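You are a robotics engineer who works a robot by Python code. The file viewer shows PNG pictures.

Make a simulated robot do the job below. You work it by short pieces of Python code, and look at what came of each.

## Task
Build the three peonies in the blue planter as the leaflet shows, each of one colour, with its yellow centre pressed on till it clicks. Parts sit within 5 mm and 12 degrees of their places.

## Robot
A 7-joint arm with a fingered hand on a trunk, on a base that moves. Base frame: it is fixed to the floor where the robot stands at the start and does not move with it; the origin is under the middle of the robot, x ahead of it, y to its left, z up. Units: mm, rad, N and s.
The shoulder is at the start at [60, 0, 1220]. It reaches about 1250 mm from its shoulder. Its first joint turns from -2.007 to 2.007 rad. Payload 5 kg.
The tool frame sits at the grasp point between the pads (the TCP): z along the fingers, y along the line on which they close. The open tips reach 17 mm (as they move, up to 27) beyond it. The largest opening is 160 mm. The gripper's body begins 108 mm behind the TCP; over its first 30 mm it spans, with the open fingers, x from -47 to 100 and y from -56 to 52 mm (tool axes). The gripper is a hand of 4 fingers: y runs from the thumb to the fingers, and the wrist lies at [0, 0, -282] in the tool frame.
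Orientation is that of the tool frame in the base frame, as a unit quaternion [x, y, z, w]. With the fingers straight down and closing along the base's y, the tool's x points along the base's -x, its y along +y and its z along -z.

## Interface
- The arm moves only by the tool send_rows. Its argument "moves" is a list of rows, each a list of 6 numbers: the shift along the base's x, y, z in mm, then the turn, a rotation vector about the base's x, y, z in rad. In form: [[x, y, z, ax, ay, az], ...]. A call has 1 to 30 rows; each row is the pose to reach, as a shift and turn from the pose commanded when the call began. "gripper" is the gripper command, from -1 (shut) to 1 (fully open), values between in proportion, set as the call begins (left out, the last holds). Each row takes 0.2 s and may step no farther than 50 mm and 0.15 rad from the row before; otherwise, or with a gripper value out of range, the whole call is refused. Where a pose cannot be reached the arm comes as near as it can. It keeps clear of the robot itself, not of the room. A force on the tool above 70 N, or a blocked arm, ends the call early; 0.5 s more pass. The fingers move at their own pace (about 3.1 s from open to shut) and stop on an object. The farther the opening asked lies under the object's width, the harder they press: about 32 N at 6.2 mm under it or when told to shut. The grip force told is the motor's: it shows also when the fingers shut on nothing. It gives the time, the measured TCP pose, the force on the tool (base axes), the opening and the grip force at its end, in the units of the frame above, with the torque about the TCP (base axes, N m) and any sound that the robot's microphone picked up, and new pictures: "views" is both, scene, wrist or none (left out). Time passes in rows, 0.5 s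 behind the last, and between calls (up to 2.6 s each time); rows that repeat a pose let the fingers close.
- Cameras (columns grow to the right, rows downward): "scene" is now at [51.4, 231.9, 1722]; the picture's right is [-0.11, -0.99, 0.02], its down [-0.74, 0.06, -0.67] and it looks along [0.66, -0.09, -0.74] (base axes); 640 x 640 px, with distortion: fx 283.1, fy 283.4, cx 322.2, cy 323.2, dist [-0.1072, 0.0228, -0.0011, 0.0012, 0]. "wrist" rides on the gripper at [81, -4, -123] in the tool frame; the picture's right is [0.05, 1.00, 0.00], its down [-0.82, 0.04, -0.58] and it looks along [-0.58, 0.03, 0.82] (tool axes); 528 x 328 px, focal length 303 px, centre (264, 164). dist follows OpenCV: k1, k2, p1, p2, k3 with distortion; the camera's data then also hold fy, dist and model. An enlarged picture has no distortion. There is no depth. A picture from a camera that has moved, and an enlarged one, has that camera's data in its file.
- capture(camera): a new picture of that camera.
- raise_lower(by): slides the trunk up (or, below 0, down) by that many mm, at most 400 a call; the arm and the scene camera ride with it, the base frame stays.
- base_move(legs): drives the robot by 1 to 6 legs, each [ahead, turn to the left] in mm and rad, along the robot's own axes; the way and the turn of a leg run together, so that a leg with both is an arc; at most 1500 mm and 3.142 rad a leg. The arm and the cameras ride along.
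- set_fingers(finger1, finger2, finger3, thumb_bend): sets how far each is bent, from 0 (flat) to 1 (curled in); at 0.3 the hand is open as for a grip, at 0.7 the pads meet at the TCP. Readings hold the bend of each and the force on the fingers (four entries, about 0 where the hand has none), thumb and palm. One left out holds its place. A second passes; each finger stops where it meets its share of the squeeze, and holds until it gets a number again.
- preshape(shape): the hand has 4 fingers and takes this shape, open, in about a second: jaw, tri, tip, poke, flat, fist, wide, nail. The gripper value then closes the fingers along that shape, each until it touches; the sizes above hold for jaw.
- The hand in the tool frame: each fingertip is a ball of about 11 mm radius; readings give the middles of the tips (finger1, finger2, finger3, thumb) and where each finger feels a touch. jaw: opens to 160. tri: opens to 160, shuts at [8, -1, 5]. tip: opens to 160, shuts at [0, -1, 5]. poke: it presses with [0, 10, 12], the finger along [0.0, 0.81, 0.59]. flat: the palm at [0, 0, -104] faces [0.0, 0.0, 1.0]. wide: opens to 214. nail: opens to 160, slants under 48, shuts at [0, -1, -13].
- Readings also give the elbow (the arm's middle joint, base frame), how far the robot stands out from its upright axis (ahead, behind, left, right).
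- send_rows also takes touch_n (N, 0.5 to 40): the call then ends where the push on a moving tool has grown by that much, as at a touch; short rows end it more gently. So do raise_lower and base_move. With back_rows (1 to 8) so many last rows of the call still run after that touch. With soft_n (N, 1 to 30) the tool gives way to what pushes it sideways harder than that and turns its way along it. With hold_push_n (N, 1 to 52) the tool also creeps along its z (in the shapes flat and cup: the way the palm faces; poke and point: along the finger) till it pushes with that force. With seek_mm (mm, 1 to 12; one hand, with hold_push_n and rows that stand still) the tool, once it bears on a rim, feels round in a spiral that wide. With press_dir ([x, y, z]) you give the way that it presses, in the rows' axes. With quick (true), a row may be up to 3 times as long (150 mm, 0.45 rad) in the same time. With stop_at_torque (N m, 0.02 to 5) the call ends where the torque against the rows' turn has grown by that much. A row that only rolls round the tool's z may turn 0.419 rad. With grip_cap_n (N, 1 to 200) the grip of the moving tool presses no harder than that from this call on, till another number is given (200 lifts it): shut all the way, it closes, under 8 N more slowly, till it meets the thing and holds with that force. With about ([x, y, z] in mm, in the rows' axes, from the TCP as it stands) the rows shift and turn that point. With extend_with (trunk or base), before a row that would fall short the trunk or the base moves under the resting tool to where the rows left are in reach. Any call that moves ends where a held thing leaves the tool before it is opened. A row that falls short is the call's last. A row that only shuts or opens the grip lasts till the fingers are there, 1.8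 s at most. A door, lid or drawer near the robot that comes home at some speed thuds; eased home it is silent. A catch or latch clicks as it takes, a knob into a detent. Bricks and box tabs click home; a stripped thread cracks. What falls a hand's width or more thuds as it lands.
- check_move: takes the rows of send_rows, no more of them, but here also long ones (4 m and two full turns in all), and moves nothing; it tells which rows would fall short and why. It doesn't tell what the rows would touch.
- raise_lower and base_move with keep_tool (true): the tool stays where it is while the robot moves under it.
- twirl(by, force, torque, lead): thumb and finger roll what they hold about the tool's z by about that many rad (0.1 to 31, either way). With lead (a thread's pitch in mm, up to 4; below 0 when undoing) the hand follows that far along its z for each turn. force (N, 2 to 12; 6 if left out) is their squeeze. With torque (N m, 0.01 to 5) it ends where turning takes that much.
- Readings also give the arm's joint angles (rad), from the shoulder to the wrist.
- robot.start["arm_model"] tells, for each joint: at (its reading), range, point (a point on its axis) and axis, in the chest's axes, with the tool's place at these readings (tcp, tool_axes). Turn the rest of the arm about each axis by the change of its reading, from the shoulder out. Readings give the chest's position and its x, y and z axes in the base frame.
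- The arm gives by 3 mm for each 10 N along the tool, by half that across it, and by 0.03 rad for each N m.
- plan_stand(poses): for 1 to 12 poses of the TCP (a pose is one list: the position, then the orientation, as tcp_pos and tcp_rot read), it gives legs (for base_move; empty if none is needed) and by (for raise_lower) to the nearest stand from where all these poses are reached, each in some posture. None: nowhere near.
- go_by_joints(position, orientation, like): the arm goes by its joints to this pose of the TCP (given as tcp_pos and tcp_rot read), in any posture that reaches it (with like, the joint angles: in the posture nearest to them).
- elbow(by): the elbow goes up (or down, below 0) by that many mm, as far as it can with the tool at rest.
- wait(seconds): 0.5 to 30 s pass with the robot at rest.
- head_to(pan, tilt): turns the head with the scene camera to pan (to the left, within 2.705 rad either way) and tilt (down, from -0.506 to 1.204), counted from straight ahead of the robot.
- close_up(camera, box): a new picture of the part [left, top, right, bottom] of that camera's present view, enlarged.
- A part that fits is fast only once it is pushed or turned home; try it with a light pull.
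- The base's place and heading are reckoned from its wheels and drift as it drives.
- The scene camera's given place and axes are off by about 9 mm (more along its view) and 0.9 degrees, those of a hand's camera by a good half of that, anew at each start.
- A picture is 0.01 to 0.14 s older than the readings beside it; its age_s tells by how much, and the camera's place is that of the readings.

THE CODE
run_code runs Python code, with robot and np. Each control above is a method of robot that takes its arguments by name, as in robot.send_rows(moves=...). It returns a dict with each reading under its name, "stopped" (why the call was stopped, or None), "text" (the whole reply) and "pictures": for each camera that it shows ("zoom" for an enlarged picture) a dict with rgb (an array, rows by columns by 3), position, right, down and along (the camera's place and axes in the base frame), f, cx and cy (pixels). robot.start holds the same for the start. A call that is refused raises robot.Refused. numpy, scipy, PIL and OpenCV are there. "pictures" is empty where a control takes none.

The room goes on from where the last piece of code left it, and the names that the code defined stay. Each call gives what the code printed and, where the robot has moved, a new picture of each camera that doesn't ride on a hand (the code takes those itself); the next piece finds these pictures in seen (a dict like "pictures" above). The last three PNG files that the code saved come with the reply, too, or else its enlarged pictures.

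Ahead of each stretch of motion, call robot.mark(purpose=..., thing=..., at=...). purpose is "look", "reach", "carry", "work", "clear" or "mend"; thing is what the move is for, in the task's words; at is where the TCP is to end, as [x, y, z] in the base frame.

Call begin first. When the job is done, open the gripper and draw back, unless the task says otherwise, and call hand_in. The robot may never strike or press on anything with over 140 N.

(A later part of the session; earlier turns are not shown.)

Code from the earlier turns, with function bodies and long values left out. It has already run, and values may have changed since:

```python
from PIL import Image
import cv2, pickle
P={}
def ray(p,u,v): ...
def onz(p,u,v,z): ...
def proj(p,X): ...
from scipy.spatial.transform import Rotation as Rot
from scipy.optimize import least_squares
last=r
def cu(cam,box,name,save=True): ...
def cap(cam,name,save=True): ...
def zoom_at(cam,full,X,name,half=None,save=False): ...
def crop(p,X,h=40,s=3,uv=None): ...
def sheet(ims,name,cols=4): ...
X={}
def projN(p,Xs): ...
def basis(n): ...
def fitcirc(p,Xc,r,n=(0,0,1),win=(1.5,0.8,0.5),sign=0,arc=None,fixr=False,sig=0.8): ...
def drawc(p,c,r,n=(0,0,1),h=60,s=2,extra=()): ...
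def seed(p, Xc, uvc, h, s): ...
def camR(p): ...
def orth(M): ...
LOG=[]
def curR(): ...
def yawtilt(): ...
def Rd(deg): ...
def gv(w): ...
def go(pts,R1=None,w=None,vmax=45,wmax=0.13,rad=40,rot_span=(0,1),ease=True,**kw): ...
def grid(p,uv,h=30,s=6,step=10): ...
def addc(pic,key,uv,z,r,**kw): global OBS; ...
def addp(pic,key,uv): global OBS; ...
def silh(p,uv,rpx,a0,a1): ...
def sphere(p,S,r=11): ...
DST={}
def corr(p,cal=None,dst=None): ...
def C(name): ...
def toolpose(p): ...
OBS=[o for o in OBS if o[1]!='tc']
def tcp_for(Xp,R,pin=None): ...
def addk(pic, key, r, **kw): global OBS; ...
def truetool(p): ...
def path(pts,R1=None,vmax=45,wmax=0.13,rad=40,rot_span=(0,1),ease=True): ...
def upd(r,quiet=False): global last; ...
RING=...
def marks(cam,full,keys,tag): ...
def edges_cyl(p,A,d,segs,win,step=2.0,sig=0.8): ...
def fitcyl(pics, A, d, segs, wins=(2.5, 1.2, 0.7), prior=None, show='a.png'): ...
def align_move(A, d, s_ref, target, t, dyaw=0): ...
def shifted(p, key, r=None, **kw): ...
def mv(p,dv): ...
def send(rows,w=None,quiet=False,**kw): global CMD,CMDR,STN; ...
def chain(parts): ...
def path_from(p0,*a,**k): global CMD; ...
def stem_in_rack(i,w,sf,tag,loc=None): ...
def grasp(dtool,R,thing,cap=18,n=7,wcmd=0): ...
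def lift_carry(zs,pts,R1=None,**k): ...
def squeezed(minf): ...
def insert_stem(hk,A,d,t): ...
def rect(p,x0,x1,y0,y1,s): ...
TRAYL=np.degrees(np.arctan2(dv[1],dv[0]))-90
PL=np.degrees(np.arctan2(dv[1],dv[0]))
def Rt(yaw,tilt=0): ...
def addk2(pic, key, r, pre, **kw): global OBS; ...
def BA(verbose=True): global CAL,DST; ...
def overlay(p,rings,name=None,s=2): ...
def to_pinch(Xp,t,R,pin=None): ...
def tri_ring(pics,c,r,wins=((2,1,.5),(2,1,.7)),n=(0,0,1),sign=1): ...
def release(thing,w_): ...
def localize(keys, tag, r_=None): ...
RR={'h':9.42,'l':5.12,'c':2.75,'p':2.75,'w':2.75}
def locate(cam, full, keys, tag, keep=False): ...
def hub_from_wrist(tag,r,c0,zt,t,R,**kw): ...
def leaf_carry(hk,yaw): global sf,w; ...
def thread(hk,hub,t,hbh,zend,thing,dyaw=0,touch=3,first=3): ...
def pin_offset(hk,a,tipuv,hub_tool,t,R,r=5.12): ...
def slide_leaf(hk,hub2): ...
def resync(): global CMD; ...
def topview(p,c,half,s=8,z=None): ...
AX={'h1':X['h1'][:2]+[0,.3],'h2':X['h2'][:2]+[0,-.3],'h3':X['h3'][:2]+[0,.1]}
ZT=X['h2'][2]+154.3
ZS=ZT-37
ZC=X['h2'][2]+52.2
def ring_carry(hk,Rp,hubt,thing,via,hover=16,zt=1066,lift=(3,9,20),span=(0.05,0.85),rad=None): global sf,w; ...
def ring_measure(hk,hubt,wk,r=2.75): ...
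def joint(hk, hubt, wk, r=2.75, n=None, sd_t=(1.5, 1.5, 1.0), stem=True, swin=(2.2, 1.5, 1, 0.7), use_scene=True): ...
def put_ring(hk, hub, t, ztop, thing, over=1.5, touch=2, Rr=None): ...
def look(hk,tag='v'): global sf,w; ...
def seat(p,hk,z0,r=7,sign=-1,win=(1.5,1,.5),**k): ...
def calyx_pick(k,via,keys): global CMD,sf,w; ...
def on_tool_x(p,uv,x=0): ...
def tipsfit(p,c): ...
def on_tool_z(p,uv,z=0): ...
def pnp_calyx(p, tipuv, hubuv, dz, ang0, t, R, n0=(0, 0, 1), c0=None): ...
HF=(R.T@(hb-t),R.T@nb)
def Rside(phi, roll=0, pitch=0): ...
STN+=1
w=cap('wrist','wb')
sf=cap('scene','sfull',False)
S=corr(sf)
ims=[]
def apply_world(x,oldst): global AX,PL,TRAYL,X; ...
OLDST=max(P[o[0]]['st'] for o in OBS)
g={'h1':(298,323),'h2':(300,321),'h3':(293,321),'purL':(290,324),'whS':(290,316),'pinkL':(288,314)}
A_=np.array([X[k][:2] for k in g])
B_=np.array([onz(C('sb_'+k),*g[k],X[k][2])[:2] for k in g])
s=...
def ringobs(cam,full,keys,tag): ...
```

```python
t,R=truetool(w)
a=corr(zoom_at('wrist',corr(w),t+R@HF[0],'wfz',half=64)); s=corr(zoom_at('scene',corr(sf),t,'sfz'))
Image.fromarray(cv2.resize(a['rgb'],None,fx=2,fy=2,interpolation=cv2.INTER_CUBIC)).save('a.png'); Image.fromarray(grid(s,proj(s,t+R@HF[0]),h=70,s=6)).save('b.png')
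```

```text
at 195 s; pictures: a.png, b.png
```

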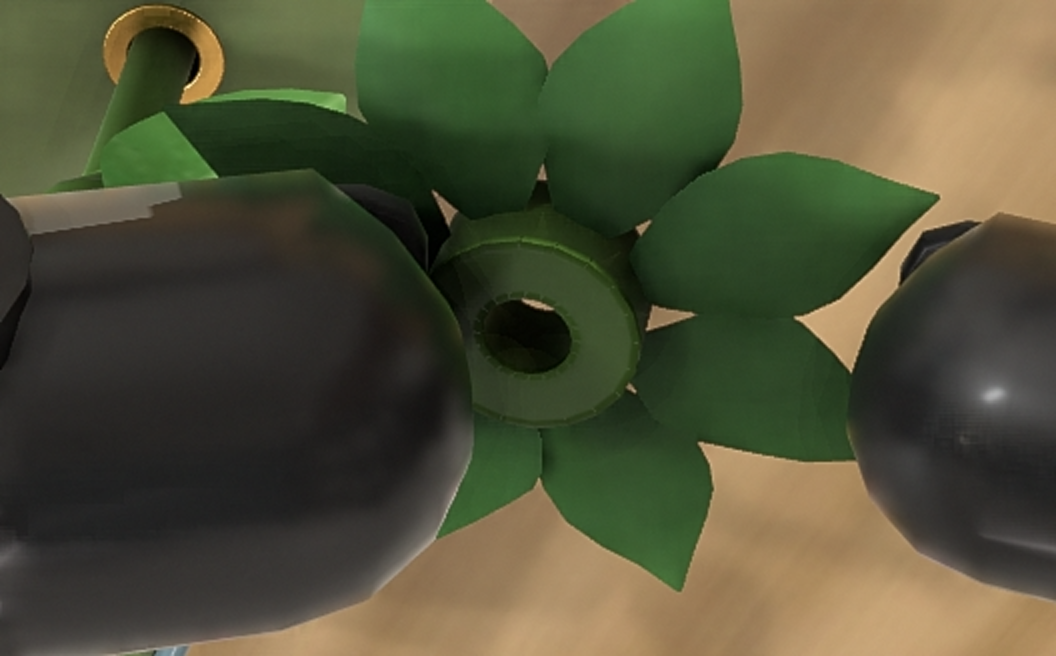

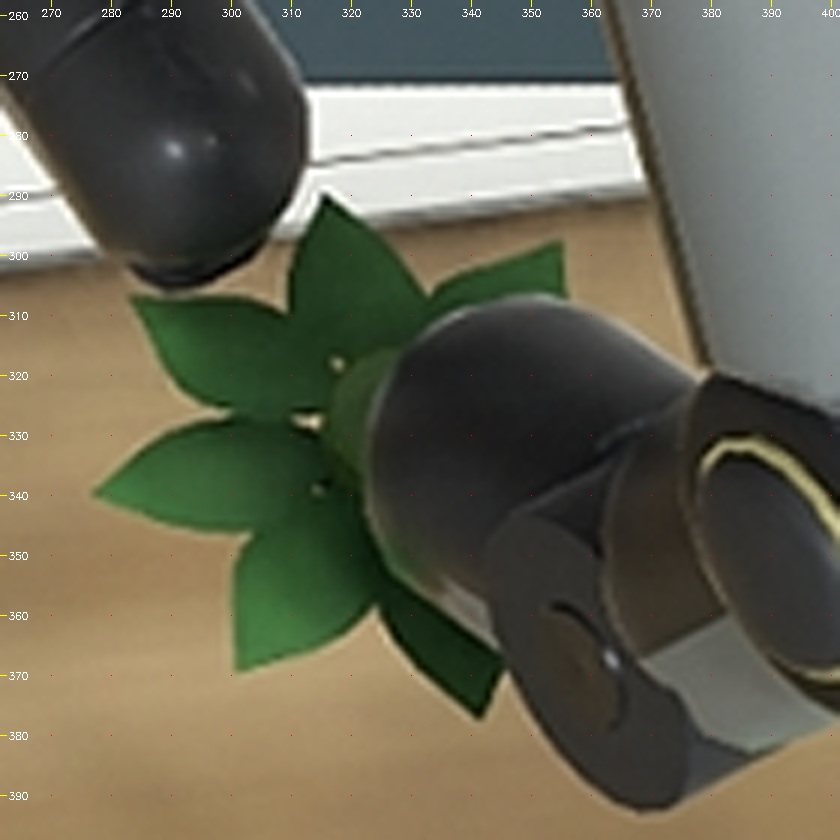

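```python
a2=corr(zoom_at('wrist',corr(w),t,'wfz2',half=100))
def pnp_multi(obs,c0,R0_,dz0):
    # obs: (picture, tip index or None for the hub face, u, v, sigma mm)
    def f(x):
        Rr=Rot.from_rotvec(x[3:6])*R0_; r=[]
        for p,k,u,v,sg in obs:
            q=x[:3] if k is None else x[:3]+Rr.apply([25.75*np.cos(k*np.pi/4),25.75*np.sin(k*np.pi/4),x[6]])
            o,d_=ray(p,u,v); r.append(np.cross(q-o-(x[7:10] if p['cam']=='wrist' else 0),d_)/sg)
        r.append([(x[6]-dz0)/.7]); r.append(x[7:10]/.7)
        return np.concatenate(r)
    s_=least_squares(f,np.r_[c0,0,0,0,dz0,0,0,0],x_scale=[1,1,1,.02,.02,.02,1,1,1,1],loss='soft_l1'); Rr=Rot.from_rotvec(s_.x[3:6])*R0_; n_=Rr.apply([0,0,1])
    print('cost',round(s_.cost,1),'hub',s_.x[:3],'dz',s_.x[6].round(1),'wrist shift',s_.x[7:10],'tilt',np.degrees(np.arccos(abs(n_[2]))).round(1),n_.round(3).tolist())
    return s_.x[:3],n_,Rr,s_.x[7:10],s_.x[6]
obs=[(a,0,469.7,97.8,.2),(a,-2,340.8,295.3,.2),(a,None,262.3,167.3,.15),(a2,1,281,62,.4),(a2,2,171,49,.4),(a2,3,102,108,.6),
     (s,0,283,306.8,.35),(s,-1,315.5,289.7,.35),(s,-2,355,297.7,.35),(s,1,277,339.7,.35),(s,2,300.8,369.5,.35),(s,3,341.8,377.3,.35)]
Rb0=Rot.from_matrix(R@Rot.from_quat(LOG[-6]['tcp_rot']).as_matrix().T)
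v=onz(a,469.7,97.8,t[2]+3)-(t+R@HF[0])
hb,nb,Rb,dwv,dzv=pnp_multi(obs,t+R@HF[0],Rot.from_euler('z',np.arctan2(v[1],v[0])),-5.7)
t=t+dwv; HF=(R.T@(hb-t),R.T@nb); print(HF[0],HF[1].round(3).tolist())
im=overlay(mv(a2,dwv),[(hb,7,nb),(hb,2.75,nb),(hb-6.5*nb,2.75,nb)]+[(hb+Rb.apply([25.75*np.cos(k*np.pi/4),25.75*np.sin(k*np.pi/4),dzv]),.4,nb) for k in range(8)],'a.png')
```

```text
cost 1.5 hub [ 690.3  138.1 1089.4] dz -5.6 wrist shift [ 0.   0.6 -0. ] tilt 8.1 [-0.11, -0.088, 0.99]
[-1.  -8.9 -5. ] [-0.006, -0.141, -0.99]
at 195 s; pictures: a.png
```

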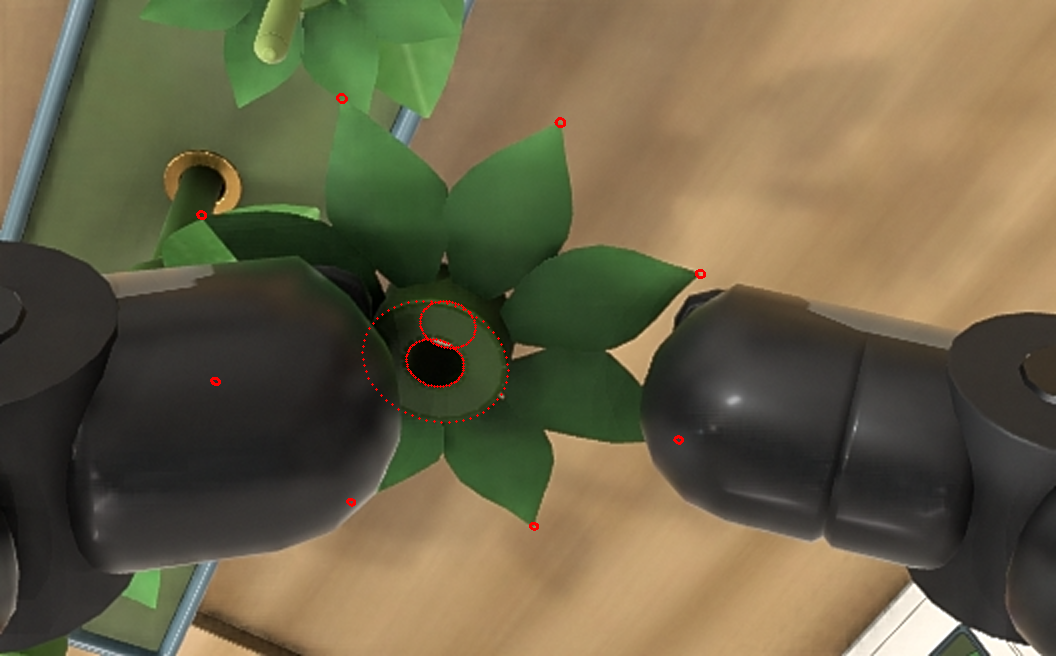

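```python
CMD=t.copy(); CMDR=Rot.from_matrix(R)
tipdir=Rb.apply([1,0,0]); az=np.degrees(np.arctan2(tipdir[1],tipdir[0])); dy=((22.5-az)+22.5)%45-22.5; print(az,dy)
dp,Rr=align_move(hb,nb,0,np.r_[AX['h3'],ZT+17],t,dyaw=dy)
robot.mark(purpose='mend',thing='calyx',at=(CMD+dp).tolist())
go([CMD+dp+[0,0,35],CMD+dp],Rr*CMDR,rad=35,vmax=35,rot_span=(0,.8))
w=cap('wrist','wc'); sf=cap('scene','sfull',False); zoom_at('scene',corr(sf),X['h3']+[0,0,120],'sc',save=True)
locate('scene',sf,['h1','h2','h3'],'sm')
hub,t,R=joint('h3',HF[0],['h3','purL','whS','whM','purS','pinkS'],sd_t=(.6,.6,.6),use_scene=False)
```

```text
57.850913166776834 9.649086833223166
t 197.8 p [728.5, -93.5, 1038.8] yaw/tilt [-45.5, -5.3, -5.9] F [-0.6, -0.9, -0.1] w 21.3 gf 5.1 ff [0.0, 3.5, 0.0, 0.0, 3.8, 0.0] stop None ['touch: [-, [-0.7, 13.5, -0.8], -, [-1.3, -15.1, -3.0]]']
   cmd [ 730.3  -93.8 1033.2] read-cmd [-1.8  0.3  5.6]
   h1 [0.2 0.6] 9.44 0.128 
   h2 [0.  0.6] 9.51 0.167 
   h3 [-0.   0.8] 9.55 0.162 
   scene station [-0.  -0.1  0. ] 0.3
   h3 [0.7 1.3] 8.61 0.324 DROPPED
   purL [-1.1  0.1] 2.74 0.029 
   whS [-1.2  0.4] 2.72 0.025 
   whM [-1.8  0.3] 2.73 0.051 
   purS [-1.7  0.5] 2.73 0.036 
   pinkS [-1.4  0.2] 2.75 0.031 
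   wrist ring [ 722.6  -99.9 1044. ] 2.74 0.034 scene ring [ 723.   -99.8 1044. ] 2.24 0.145 False edges 55
   station [ 0.5 -0.3  0.3] cost 2.4 hub [ 723.2 -100.  1044.4] sd [0.4 0.5 0.7] in tool [-1.1 -8.8 -5.1] OFF AXIS [-2.   0.1] above tip 22.0
at 198 s; pictures: scene, wc.png, sc.png, a.png
```

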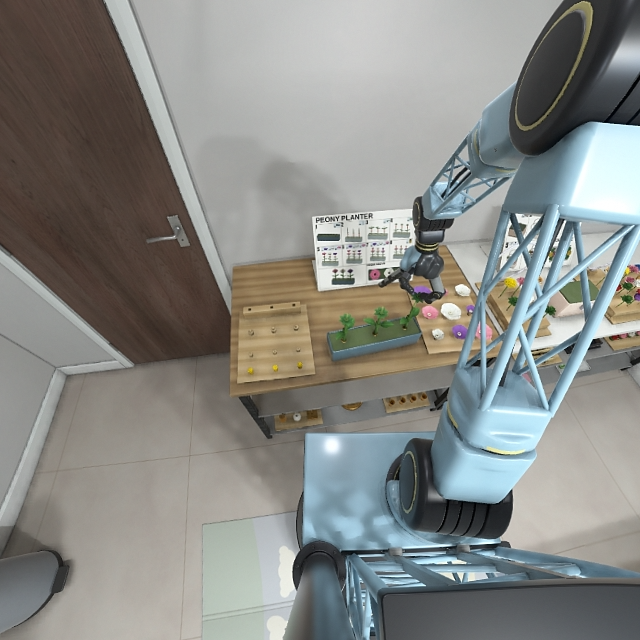

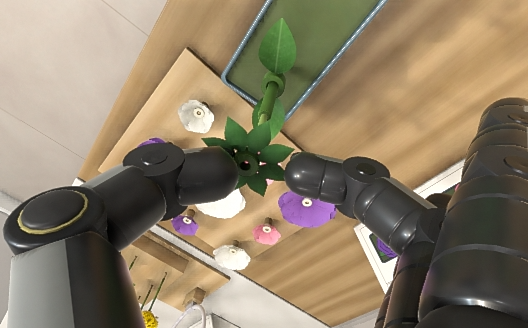

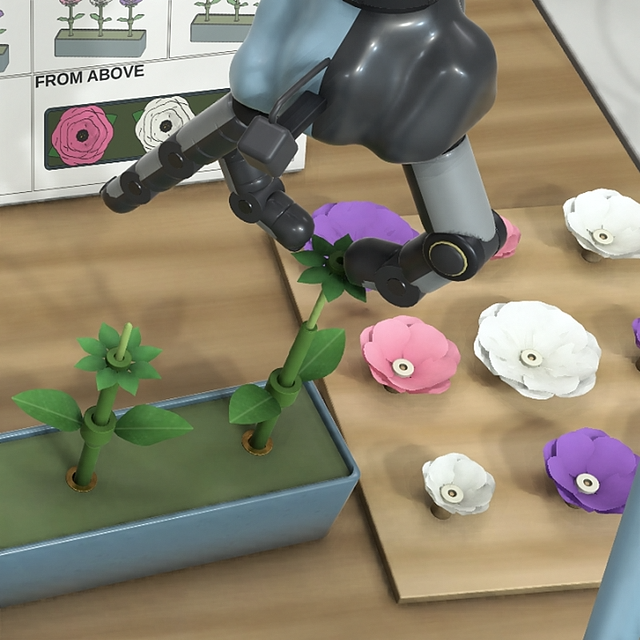

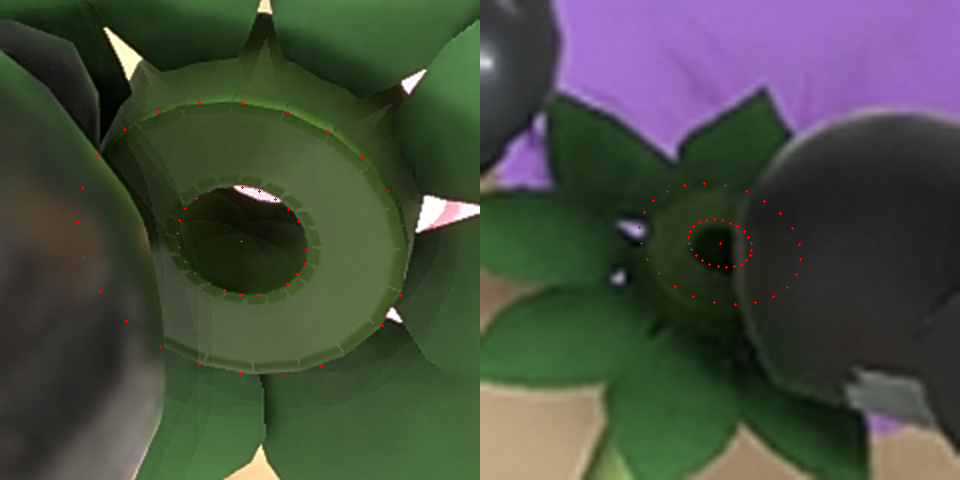

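```python
CMD=t.copy()
off=AX['h3']-hub[:2]; dz=ZT-6.5-hub[2]
robot.mark(purpose='mend',thing='calyx',at=(CMD+[*off,dz]).tolist())
send([[*off,z,0,0,0] for z in (-3,-8,-12,-15,-18,-21,-24,dz+2,dz)],touch_n=1.5)
look('h3')
```

```text
t 199.9 p [732.2, -92.6, 1013.5] yaw/tilt [-45.5, -5.5, -6.0] F [0.6, 0.2, -0.2] w 21.3 gf 5.1 ff [0.0, 3.5, 0.0, 0.0, 3.9, 0.0] stop None ['touch: [-, [-1.0, 13.7, -0.5], -, [-0.8, -15.3, -2.8]]']
   cmd [ 730.2  -93.7 1009.6] read-cmd [2.  1.1 3.9]
   cam tool [ 732.4  -93.1 1012.5]
at 200 s; pictures: scene, b.png
```

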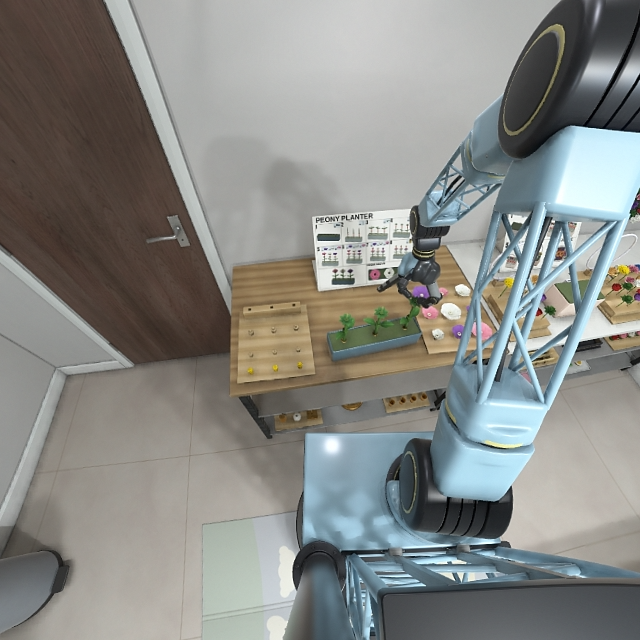

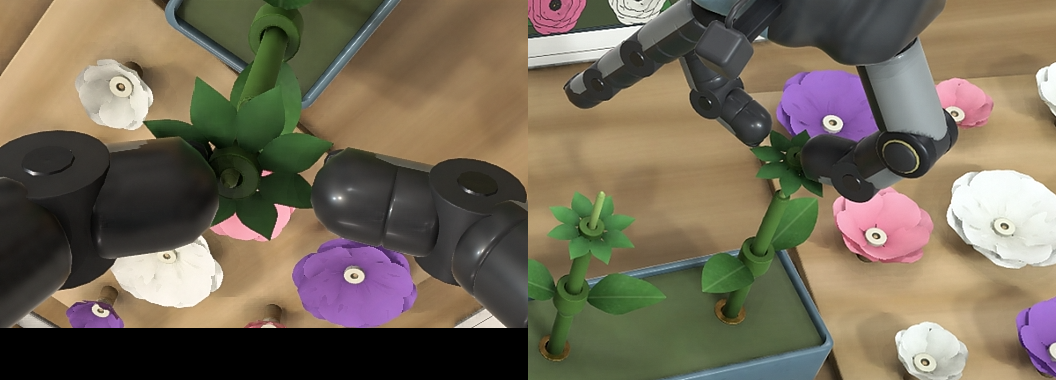

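```python
robot.mark(purpose='mend',thing='calyx',at=(CMD+[0,0,-4]).tolist())
send([[0,0,-2,0,0,0],[0,0,-4,0,0,0]],touch_n=1.5)
send([[0]*6],w=70)
look('h3')
```

```text
t 200.8 p [731.6, -93.6, 1008.2] yaw/tilt [-45.5, -5.5, -6.0] F [-0.6, 1.0, -0.4] w 21.3 gf 5.0 ff [0.0, 3.5, 0.0, 0.1, 3.8, 0.0] stop None ['touch: [-, [-0.7, 14.2, -2.5], -, [-0.9, -15.1, -2.5]]']
   cmd [ 730.2  -93.7 1005.6] read-cmd [1.4 0.1 2.6]
t 202.8 p [731.4, -93.7, 1008.3] yaw/tilt [-45.5, -5.5, -6.0] F [0.5, -0.4, -0.6] w 70.2 gf 0.1 ff [0.0, 0.1, 0.0, 0.1, 0.1, 0.0] stop None ['mean force: [0.05, -0.09, -0.17]']
   cmd [ 730.2  -93.7 1005.6] read-cmd [1.2 0.  2.7]
   cam tool [ 732.3  -93.6 1006.6]
at 203 s; pictures: scene, b.png
```

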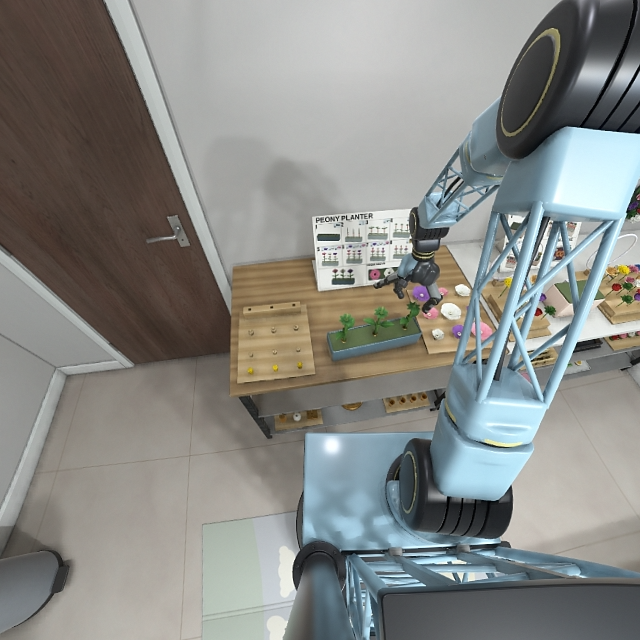

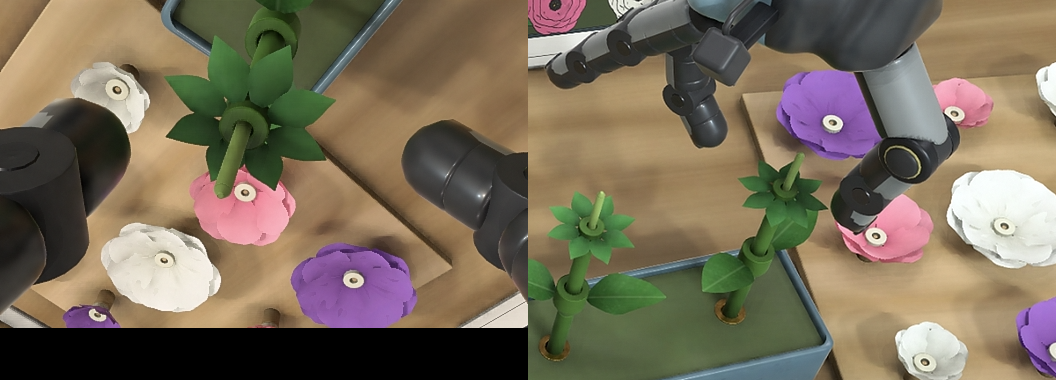

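```python
a=corr(zoom_at('wrist',corr(w),np.r_[AX['h3'],ZS+6],'z1',half=80,save=True))
cz=np.r_[AX['h3'],ZS+1]
for uv in [(334,97),(326,159),(165,76),(218,35),(292,42),(167,136)]:
    v=onz(C('vwz'),*uv,ZS+1)-cz; print(np.hypot(*v[:2]).round(1),(np.degrees(np.arctan2(v[1],v[0]))%45).round(1),end='; ')
def hand_spheres(w_,shape='tip'):
    S_=[(0,w_/2+10,6,11),(0,w_/2+20,-20,15),(0,max(60,w_/2+25),-55,18),(0,-w_/2-13,4,12),(0,-w_/2-22,-21,17),(0,-w_/2-35,-57,22),(0,0,-160,58),(85,-4,-125,20),(-62,0,-170,22),(0,0,-282,65),(0,0,-220,45)]
    for sx in (30,-30):
        S_+=[(sx,122,-12,11),(sx,105,0,11),(sx,100,-40,13),(sx,75,-70,15)] if shape=='tip' else [(sx,w_/2+10,6,11),(sx,w_/2+20,-20,15),(sx,max(60,w_/2+25),-55,18)]
        S_+=[(sx*.8,30,-135,30),(sx*.8,-30,-135,30)]
    return np.array(S_,float)
FLW={'h1':26,'h2':26,'h3':26}
def obstacles(skip=()):
    O_=[];N_=[]
    for i,k in enumerate(['h1','h2','h3']):
        for z in np.arange(870,ZT+.1,5): O_.append([*AX[k],z,4.5 if z<ZS else 2.2]);N_.append('stem'+k)
        an=np.radians(PL+(25,-25,25)[i])
        for s_ in (-42,-30,-18,18,30,42): O_.append([AX[k][0]+s_*np.cos(an),AX[k][1]+s_*np.sin(an),ZC+12,12]);N_.append('leaf'+k)
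        if k not in skip:
            for th in np.arange(0,6.28,.3): O_.append([AX[k][0]+(FLW[k]-3)*np.cos(th),AX[k][1]+(FLW[k]-3)*np.sin(th),ZS+(3 if FLW[k]<30 else 18),3]);N_.append('bloom'+k)
    an=np.radians(PL); u_=np.array([np.cos(an),np.sin(an)]); v_=np.array([-u_[1],u_[0]])
    for s_ in np.arange(-160,161,16):
        for t_ in (-34,0,34): O_.append([*(AX['h2']+s_*u_+t_*v_),864,9]);N_.append('planter')
    return np.array(O_),N_
def clearance(rows,w_,shape='tip',skip=(),p0=None,R0=None):
    O_,N_=obstacles(skip); S_=hand_spheres(w_,shape); best=(1e9,); p0=CMD if p0 is None else p0; R0=R0 or CMDR
    rows=np.r_[np.zeros((1,6)),rows]; rr=np.concatenate([np.linspace(rows[i],rows[i+1],4,endpoint=False) for i in range(len(rows)-1)]+[rows[-1:]])
    for j,row in enumerate(rr):
        Pw=p0+row[:3]+(Rot.from_rotvec(row[3:])*R0).apply(S_[:,:3]); D=np.linalg.norm(Pw[:,None]-O_[None,:,:3],axis=2)-S_[:,3:4]-O_[None,:,3]
        i,k=np.unravel_index(D.argmin(),D.shape)
        if D[i,k]<best[0]: best=(round(D[i,k],1),j/4,S_[i].tolist(),N_[k])
    return best
resync()
e1=np.array([np.cos(np.pi/4),np.sin(np.pi/4),0]); RS0=Rside(45,0)
G=np.r_[AX['h3'],ZS+2.6]; TG=tcp_for(G,RS0,np.array([0,-1.5,5.]))
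rows=path([CMD+[0,0,60],TG-85*e1+[0,0,75],TG-80*e1,TG-30*e1],RS0,rad=[25,30,25],rot_span=(.15,.7),wmax=.145)
print(len(rows),clearance(rows,70)); print(robot.check_move(moves=rows.tolist())['text'])
```

```text
25.9 21.8; 26.1 21.3; 24.6 19.7; 25.1 17.2; 26.8 18.8; 24.4 21.4; 31 (np.float64(12.2), 0.0, [0.0, -48.0, 4.0, 12.0], 'bloomh3')
Traceback (most recent call last):
  File "code100", line 36, in <module>
    print(len(rows),clearance(rows,70)); print(robot.check_move(moves=rows.tolist())['text'])
                                               ~~~~~~~~~~~~~~~~^^^^^^^^^^^^^^^^^^^^^
Refused: the rows must be a list of 1 to 30 entries
at 203 s; pictures: z1.png
```

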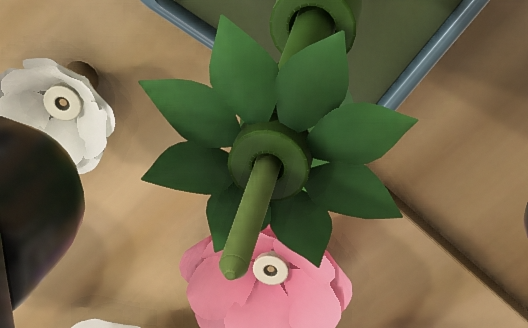

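```python
rows=path([CMD+[0,0,60],TG-85*e1+[0,0,75],TG-80*e1,TG-30*e1],RS0,rad=[25,30,25],rot_span=(.12,.8),wmax=.145)
print(len(rows),clearance(rows[2:],70,p0=CMD)); print(robot.check_move(moves=rows.tolist())['text'])
for j in range(0,len(rows),3): print(j,clearance(np.zeros((1,6)),70,p0=CMD+rows[j,:3],R0=Rot.from_rotvec(rows[j,3:])*CMDR))
```

```text
26 (np.float64(12.2), 0.0, [0.0, -48.0, 4.0, 12.0], 'bloomh3')
every row is in reach
fingertips at the last pose, as now bent (base frame): [[780.0, -225.0, 1018.0], [738.0, -155.0, 988.0], [780.0, -218.0, 958.0], [670.0, -90.0, 988.0]]
0 (np.float64(13.7), 0.0, [0.0, -48.0, 4.0, 12.0], 'bloomh3')
3 (np.float64(29.1), 1.0, [0.0, -48.0, 4.0, 12.0], 'stemh3')
6 (np.float64(46.1), 0.0, [0.0, 45.0, 6.0, 11.0], 'stemh3')
9 (np.float64(41.2), 1.0, [0.0, 45.0, 6.0, 11.0], 'stemh3')
12 (np.float64(57.2), 0.0, [0.0, 45.0, 6.0, 11.0], 'stemh3')
15 (np.float64(67.1), 0.0, [0.0, 45.0, 6.0, 11.0], 'bloomh3')
18 (np.float64(55.5), 1.0, [0.0, 45.0, 6.0, 11.0], 'bloomh3')
21 (np.float64(36.4), 0.0, [0.0, 45.0, 6.0, 11.0], 'bloomh3')
24 (np.float64(18.9), 0.0, [0.0, -48.0, 4.0, 12.0], 'bloomh3')
at 203 s; pictures: scene
```

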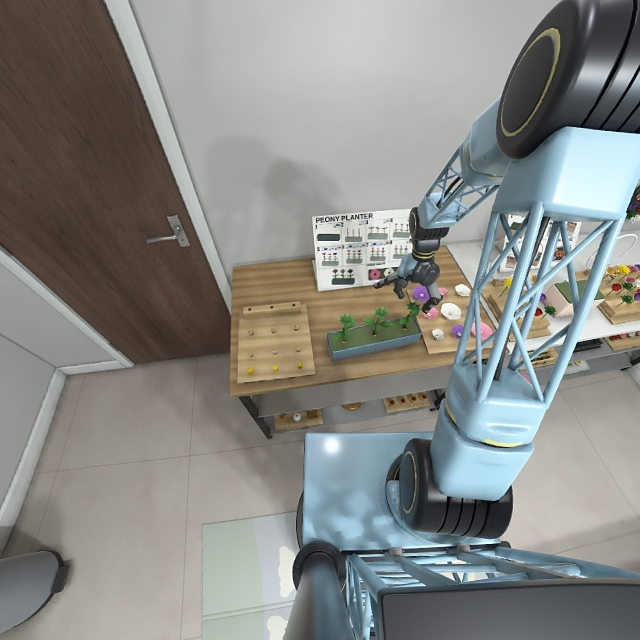

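```python
print(clearance(rows[:10],160))
robot.mark(purpose='mend',thing='calyx',at=(TG-30*e1).tolist())
upd(robot.preshape(shape='tip'))
send(rows,w=66,grip_cap_n=4)
print(last['joint angles'],last['elbow'],[l for l in last['text'].split('\n') if 'allow' in l])
w=cap('wrist','ws'); sf=cap('scene','sfull',False); t,R=toolpose(w); print(t,np.degrees((Rot.from_matrix(R)*RS0.inv()).as_rotvec()))
zoom_at('scene',corr(sf),G,'sc',save=True)
```

```text
(np.float64(50.0), 0.0, [30.0, 105.0, 0.0, 11.0], 'bloomh2')
t 203.8 p [731.4, -93.7, 1008.3] yaw/tilt [-45.5, -5.5, -6.0] F [0.7, 0.0, 0.5] w 158.8 gf 0.0 ff [0.0, 0.0, 0.0, 0.0, 0.0, 0.0] stop None []
t 209.4 p [700.6, -126.1, 987.6] yaw/tilt [157.5, 40.5, 40.6] F [-0.8, -0.4, 0.2] w 66.4 gf 0.0 ff [0.0, 0.0, 0.0, 0.0, 0.1, 0.1] stop None []
   cmd [ 701.5 -125.9  988. ] read-cmd [-0.9 -0.2 -0.4]
[1.175, 1.059, 0.387, 2.208, 1.396, 1.232, -1.607] [360.7, -413.0, 1426.2] ["joints allow a turn about the tool's z of: [4.538, -1.396]"]
[ 701.4 -124.7  988. ] [0.1 0.1 0.2]
at 209 s; pictures: scene, ws.png, sc.png
```

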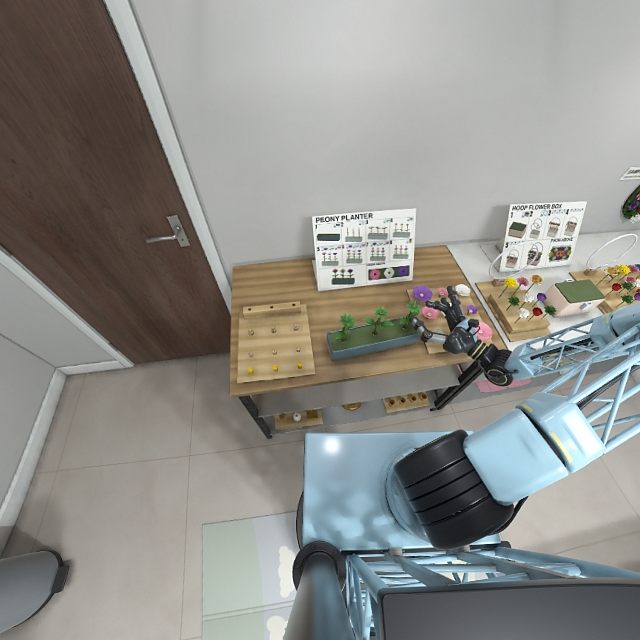

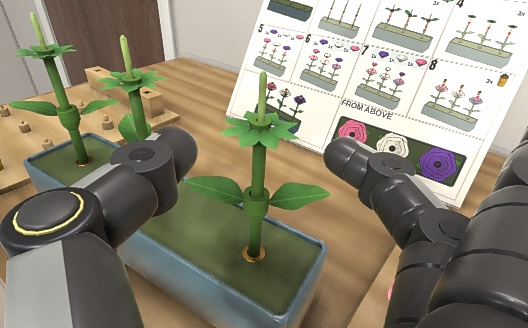

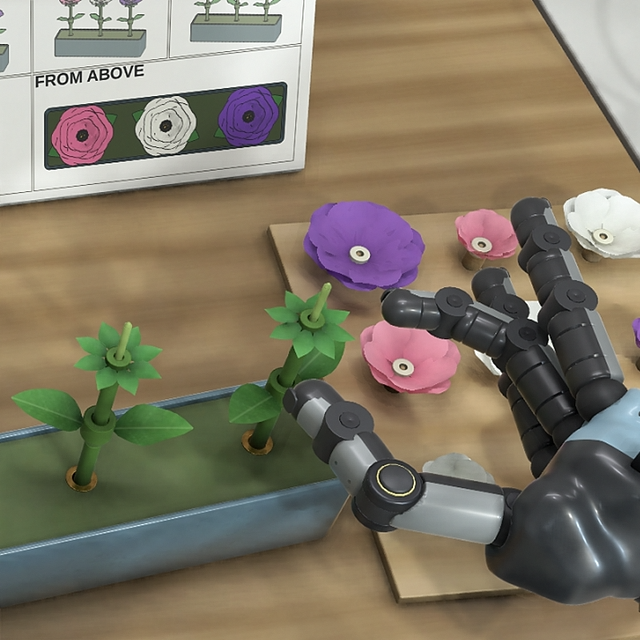

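```python
W=corr(w)
cu('wrist',[235,20,410,128],'lfa'); cu('wrist',[330,0,505,109],'lfb')
ims=[]
for k in ('h3','h2','h1'):
    g=np.r_[AX[k],ZT]; p=corr(zoom_at('wrist',W,g,'wt_'+k)); print(k,proj(p,g)); ims.append(grid(p,proj(p,g),h=40,s=4))
p=corr(zoom_at('wrist',W,G,'wt_c',half=50)); 
sheet(ims+[p['rgb']],'a.png',2)
ob=ringobs('wrist',w,['h3','h1'],'wt')
```

```text
h3 [264.  164.1]
h2 [264.3 164.1]
h1 [192.6  75. ]
   wrist h3 [1.  3.1] 9.53 0.015 
   wrist h1 [0.9 4.1] 9.63 0.089
at 209 s; pictures: lfa.png, lfb.png, a.png
```

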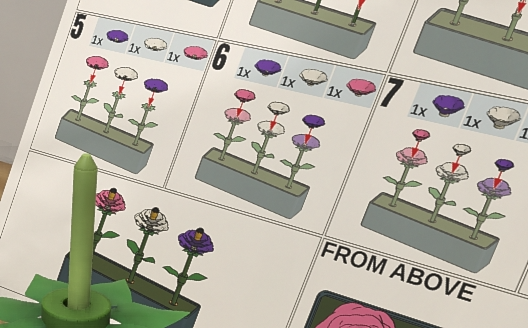

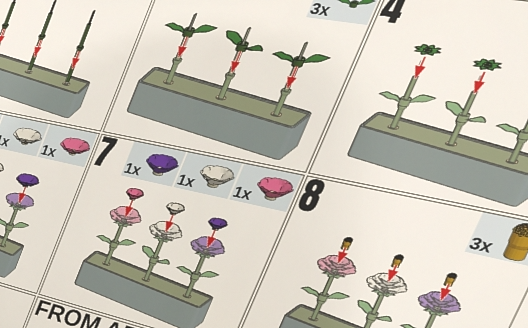

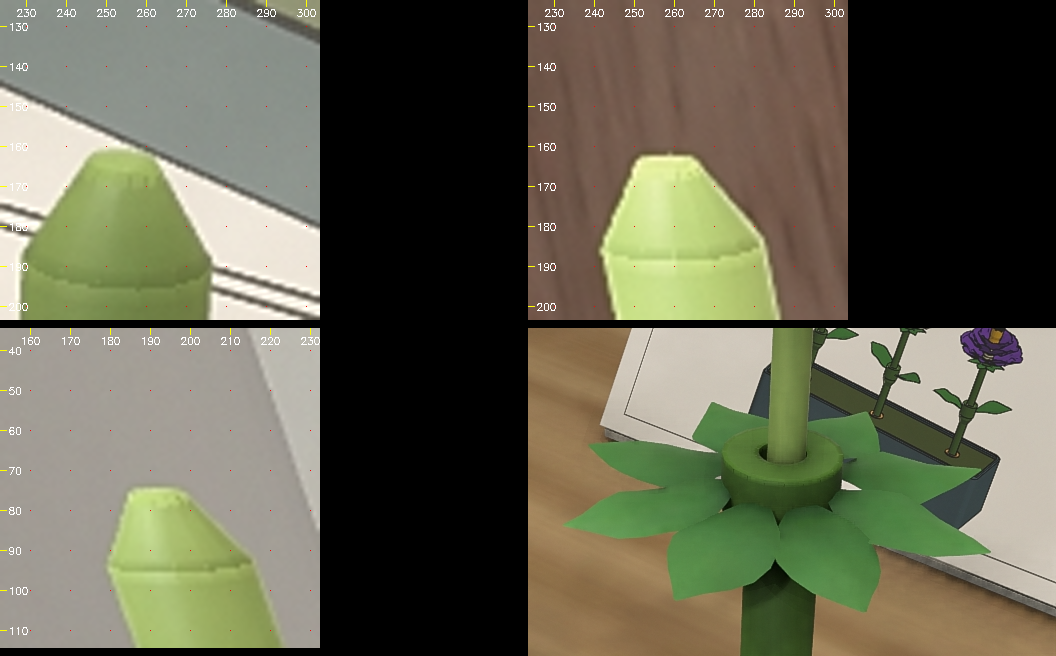

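```python
def solve_station(obs,sp=2.0,sr=.0015):
    # obs: (world point, picture name, u, v, sigma)
    DST.pop(('wrist',w['st']),None); pos=corr(w)['position']; D=[ray(C(n_),u,v)[1] for _,n_,u,v,_ in obs]
    f=lambda x:np.concatenate([x[:3]/sp,x[3:]/sr]+[np.cross(o[0]-pos-x[:3],Rot.from_rotvec(x[3:]).apply(d_))/o[4] for o,d_ in zip(obs,D)])
    s_=least_squares(f,np.zeros(6),x_scale=[1,1,1,.001,.001,.001]); DST[('wrist',w['st'])]=s_.x
    print('station',s_.x[:3],np.degrees(s_.x[3:]).round(2).tolist(),'cost',round(s_.cost,1),'sd',np.sqrt(np.diag(np.linalg.inv(s_.jac.T@s_.jac)))[:3]); return truetool(w)
obs=[(np.r_[AX[k],ZT],'wt_'+k,*uv,.45) for k,uv in (('h3',(254,163.5)),('h2',(258.5,164)),('h1',(191.5,76)))]+[(X[k],n_,*uv,.3) for k,n_,uv,_ in ob]
t,R=solve_station(obs); print(t,last['tcp_pos'])
p=C('wt_c'); c,r_,e=fitcirc(p,np.r_[AX['h3'],ZS+6.5],7,sign=0,win=(1,.5)); print(c,r_,e,AX['h3'])
overlay(p,[(np.r_[AX['h3'],ZS+6.5],7),(np.r_[AX['h3'],ZS+1],25.75)],'a.png')
print(to_pinch(G,t,R,np.array([0,-1.5,5.])))
```

```text
station [19.3 23.6 47.5] [-4.18, 4.11, 0.08] cost 40068.6 sd [0.4 0.4 0.5]
[ 714.3 -107.3 1023.4] [700.6, -126.1, 987.6]
[724.7 -99.5 991.9] 7.0674034555987975 0.20694734139042303 [ 725.2 -100.1]
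[-33.9   4.2  11.3]
at 209 s; pictures: a.png
```

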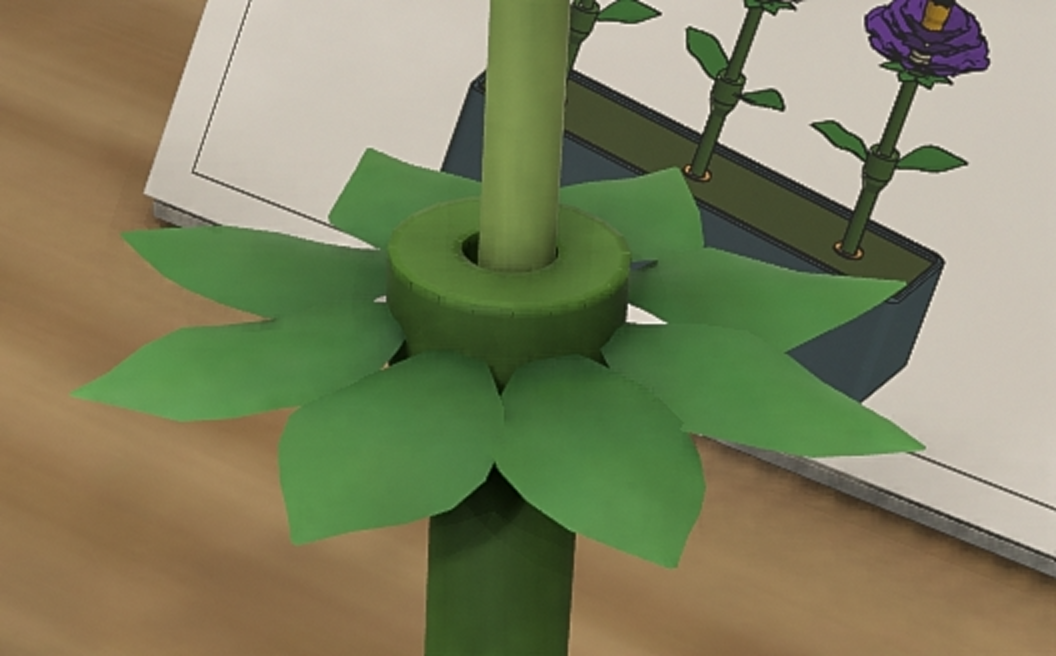

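```python
DST.pop(('wrist',w['st']),None); W=corr(w)
for k in ('h3','h2','h1'): zoom_at('wrist',W,np.r_[AX[k],ZT],'wtt_'+k)
obs=[(np.r_[AX[k],ZT],'wtt_'+k,*uv,.45) for k,uv in (('h3',(254,163.5)),('h2',(258.5,164)),('h1',(191.5,76)))]+[(X[k],n_,*uv,.3) for k,n_,uv,_ in ob]
t,R=solve_station(obs); print(t,last['tcp_pos'])
p=C('wt_c'); c,r_,e=fitcirc(p,np.r_[AX['h3'],ZS+6.5],7,sign=0,win=(1,.5)); print(c,r_,e,AX['h3'])
overlay(p,[(np.r_[AX['h3'],ZS+6.5],7),(np.r_[AX['h3'],ZS+1],25.75)],'a.png')
print(to_pinch(G,t,R,np.array([0,-1.5,5.])))
```

```text
station [-1.  -2.7  0.7] [-0.11, 0.03, -0.06] cost 6.7 sd [0.4 0.4 0.4]
[ 700.4 -127.7  988.5] [700.6, -126.1, 987.6]
[ 725.3 -100.2  991.9] 6.972646320012258 0.12160633349146277 [ 725.2 -100.1]
[-0.5 -0.4 32. ]
at 209 s; pictures: a.png
```

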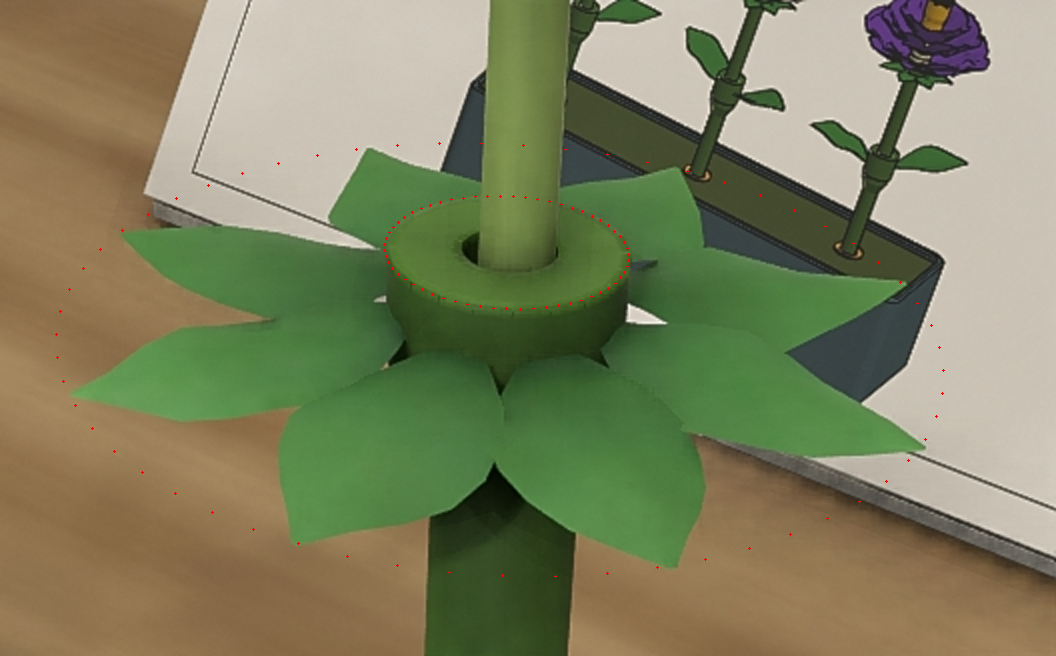

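```python
G=np.r_[AX['h3'],ZS+2.2]; PS=np.array([0,-1.5,4.8])
CMD=t.copy(); dd=R@to_pinch(G,t,R,PS)
robot.mark(purpose='mend',thing='calyx',at=(CMD+dd).tolist())
go([CMD+dd],None,vmax=12)
w=cap('wrist','ws'); sf=cap('scene','sfull',False); W=corr(w); print(toolpose(w)[0])
def tipcrops(keys):
    ims=[]
    for k in keys:
        g=np.r_[AX[k],ZT]; p=corr(zoom_at('wrist',W,g,'wtt_'+k)); print(k,proj(p,g)); ims.append(grid(p,proj(p,g),h=60,s=3))
    return ims
sheet(tipcrops(('h3','h2')),'a.png',2)
ob=ringobs('wrist',w,['h3'],'wt')
zoom_at('scene',corr(sf),G,'sc',save=True)
```

```text
t 210.9 p [724.9, -102.0, 987.6] yaw/tilt [157.6, 40.4, 40.7] F [-0.3, -0.3, -0.1] w 66.4 gf 0.1 ff [0.0, 0.0, 0.0, 0.0, 0.1, 0.0] stop None []
   cmd [ 722.9 -104.6  987.6] read-cmd [2.  2.6 0. ]
[ 724.5 -102.6  986.2]
h3 [264.1 164. ]
h2 [264.1 164.3]
   wrist h3 [0.7 1.2] 9.47 0.016
at 211 s; pictures: scene, ws.png, a.png, sc.png
```

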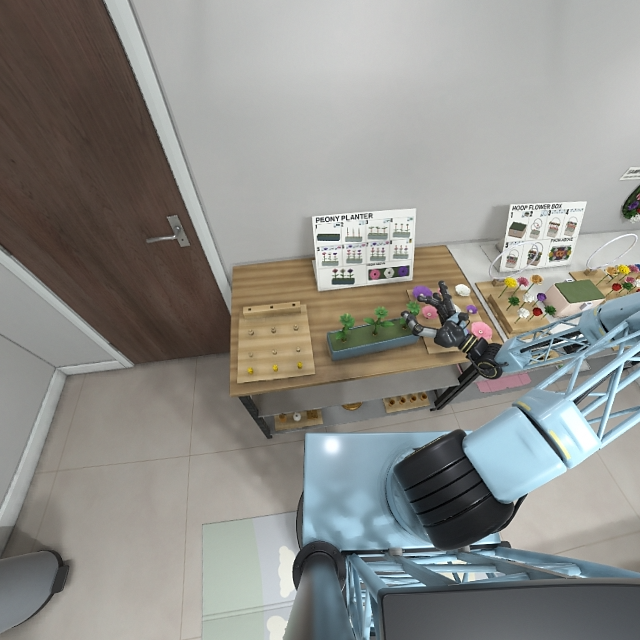

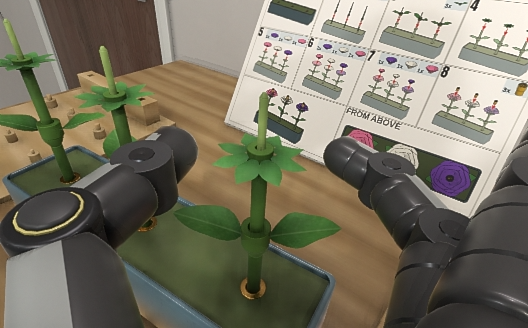

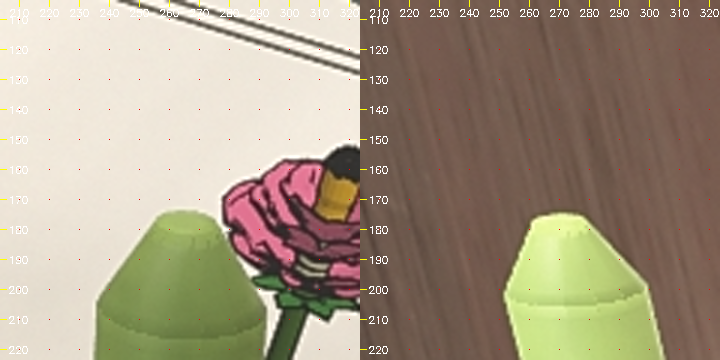

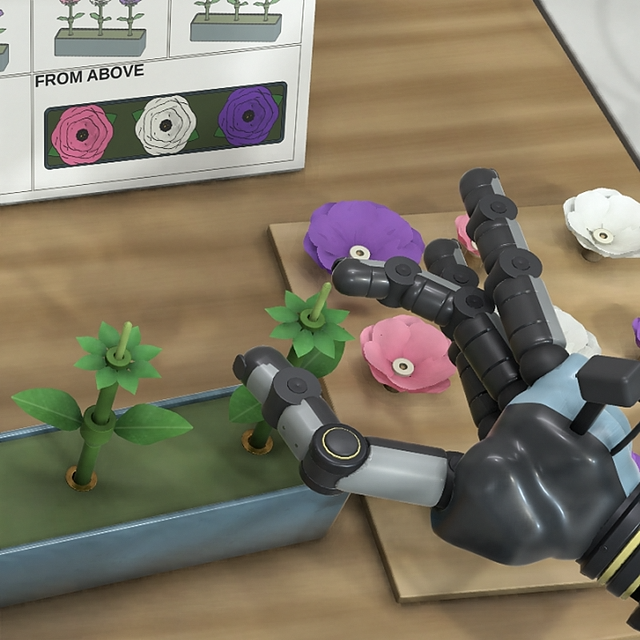

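```python
obs=[(np.r_[AX[k],ZT],'wtt_'+k,*uv,.4) for k,uv in (('h3',(266,177.5)),('h2',(270,177)))]+[(X[k],n_,*uv,.3) for k,n_,uv,_ in ob]
t,R=solve_station(obs); print(t,last['tcp_pos']); print(to_pinch(G,t,R,PS),last['fingertips'])
locate('scene',sf,['h1','h2','h3'],'sm'); s=C('sc')
im,(u0,v0)=crop(s,G,90,5); im=im.copy()
for q,r_ in ((np.array([0,43,6.]),11),(np.array([0,-46,4.]),12)):
    c=t+R@q; u,v=proj(s,c); rp=r_*s['f']/np.linalg.norm(c-s['position']); cv2.circle(im,(int((u-u0+.5)*5),int((v-v0+.5)*5)),int(rp*5),(255,0,0),1)
Image.fromarray(im).save('a.png')
```

```text
station [-1.3 -1.5  1.7] [-0.03, 0.02, -0.03] cost 2.8 sd [0.4 0.4 0.4]
[ 723.2 -104.2  987.8] [724.9, -102.0, 987.6]
[-0.3  0.  -0.5] [[30.0, 124.7, -14.7], [-0.3, 43.2, 5.8], [-30.4, 124.8, -14.6], [-0.5, -46.0, 3.3]]
   h1 [0.2 0.6] 9.4 0.132 
   h2 [0.2 0.8] 9.46 0.112 
   h3 [0.1 0.8] 9.49 0.16 
   scene station [-0.1 -0.1  0. ] 0.3
at 211 s; pictures: a.png
```

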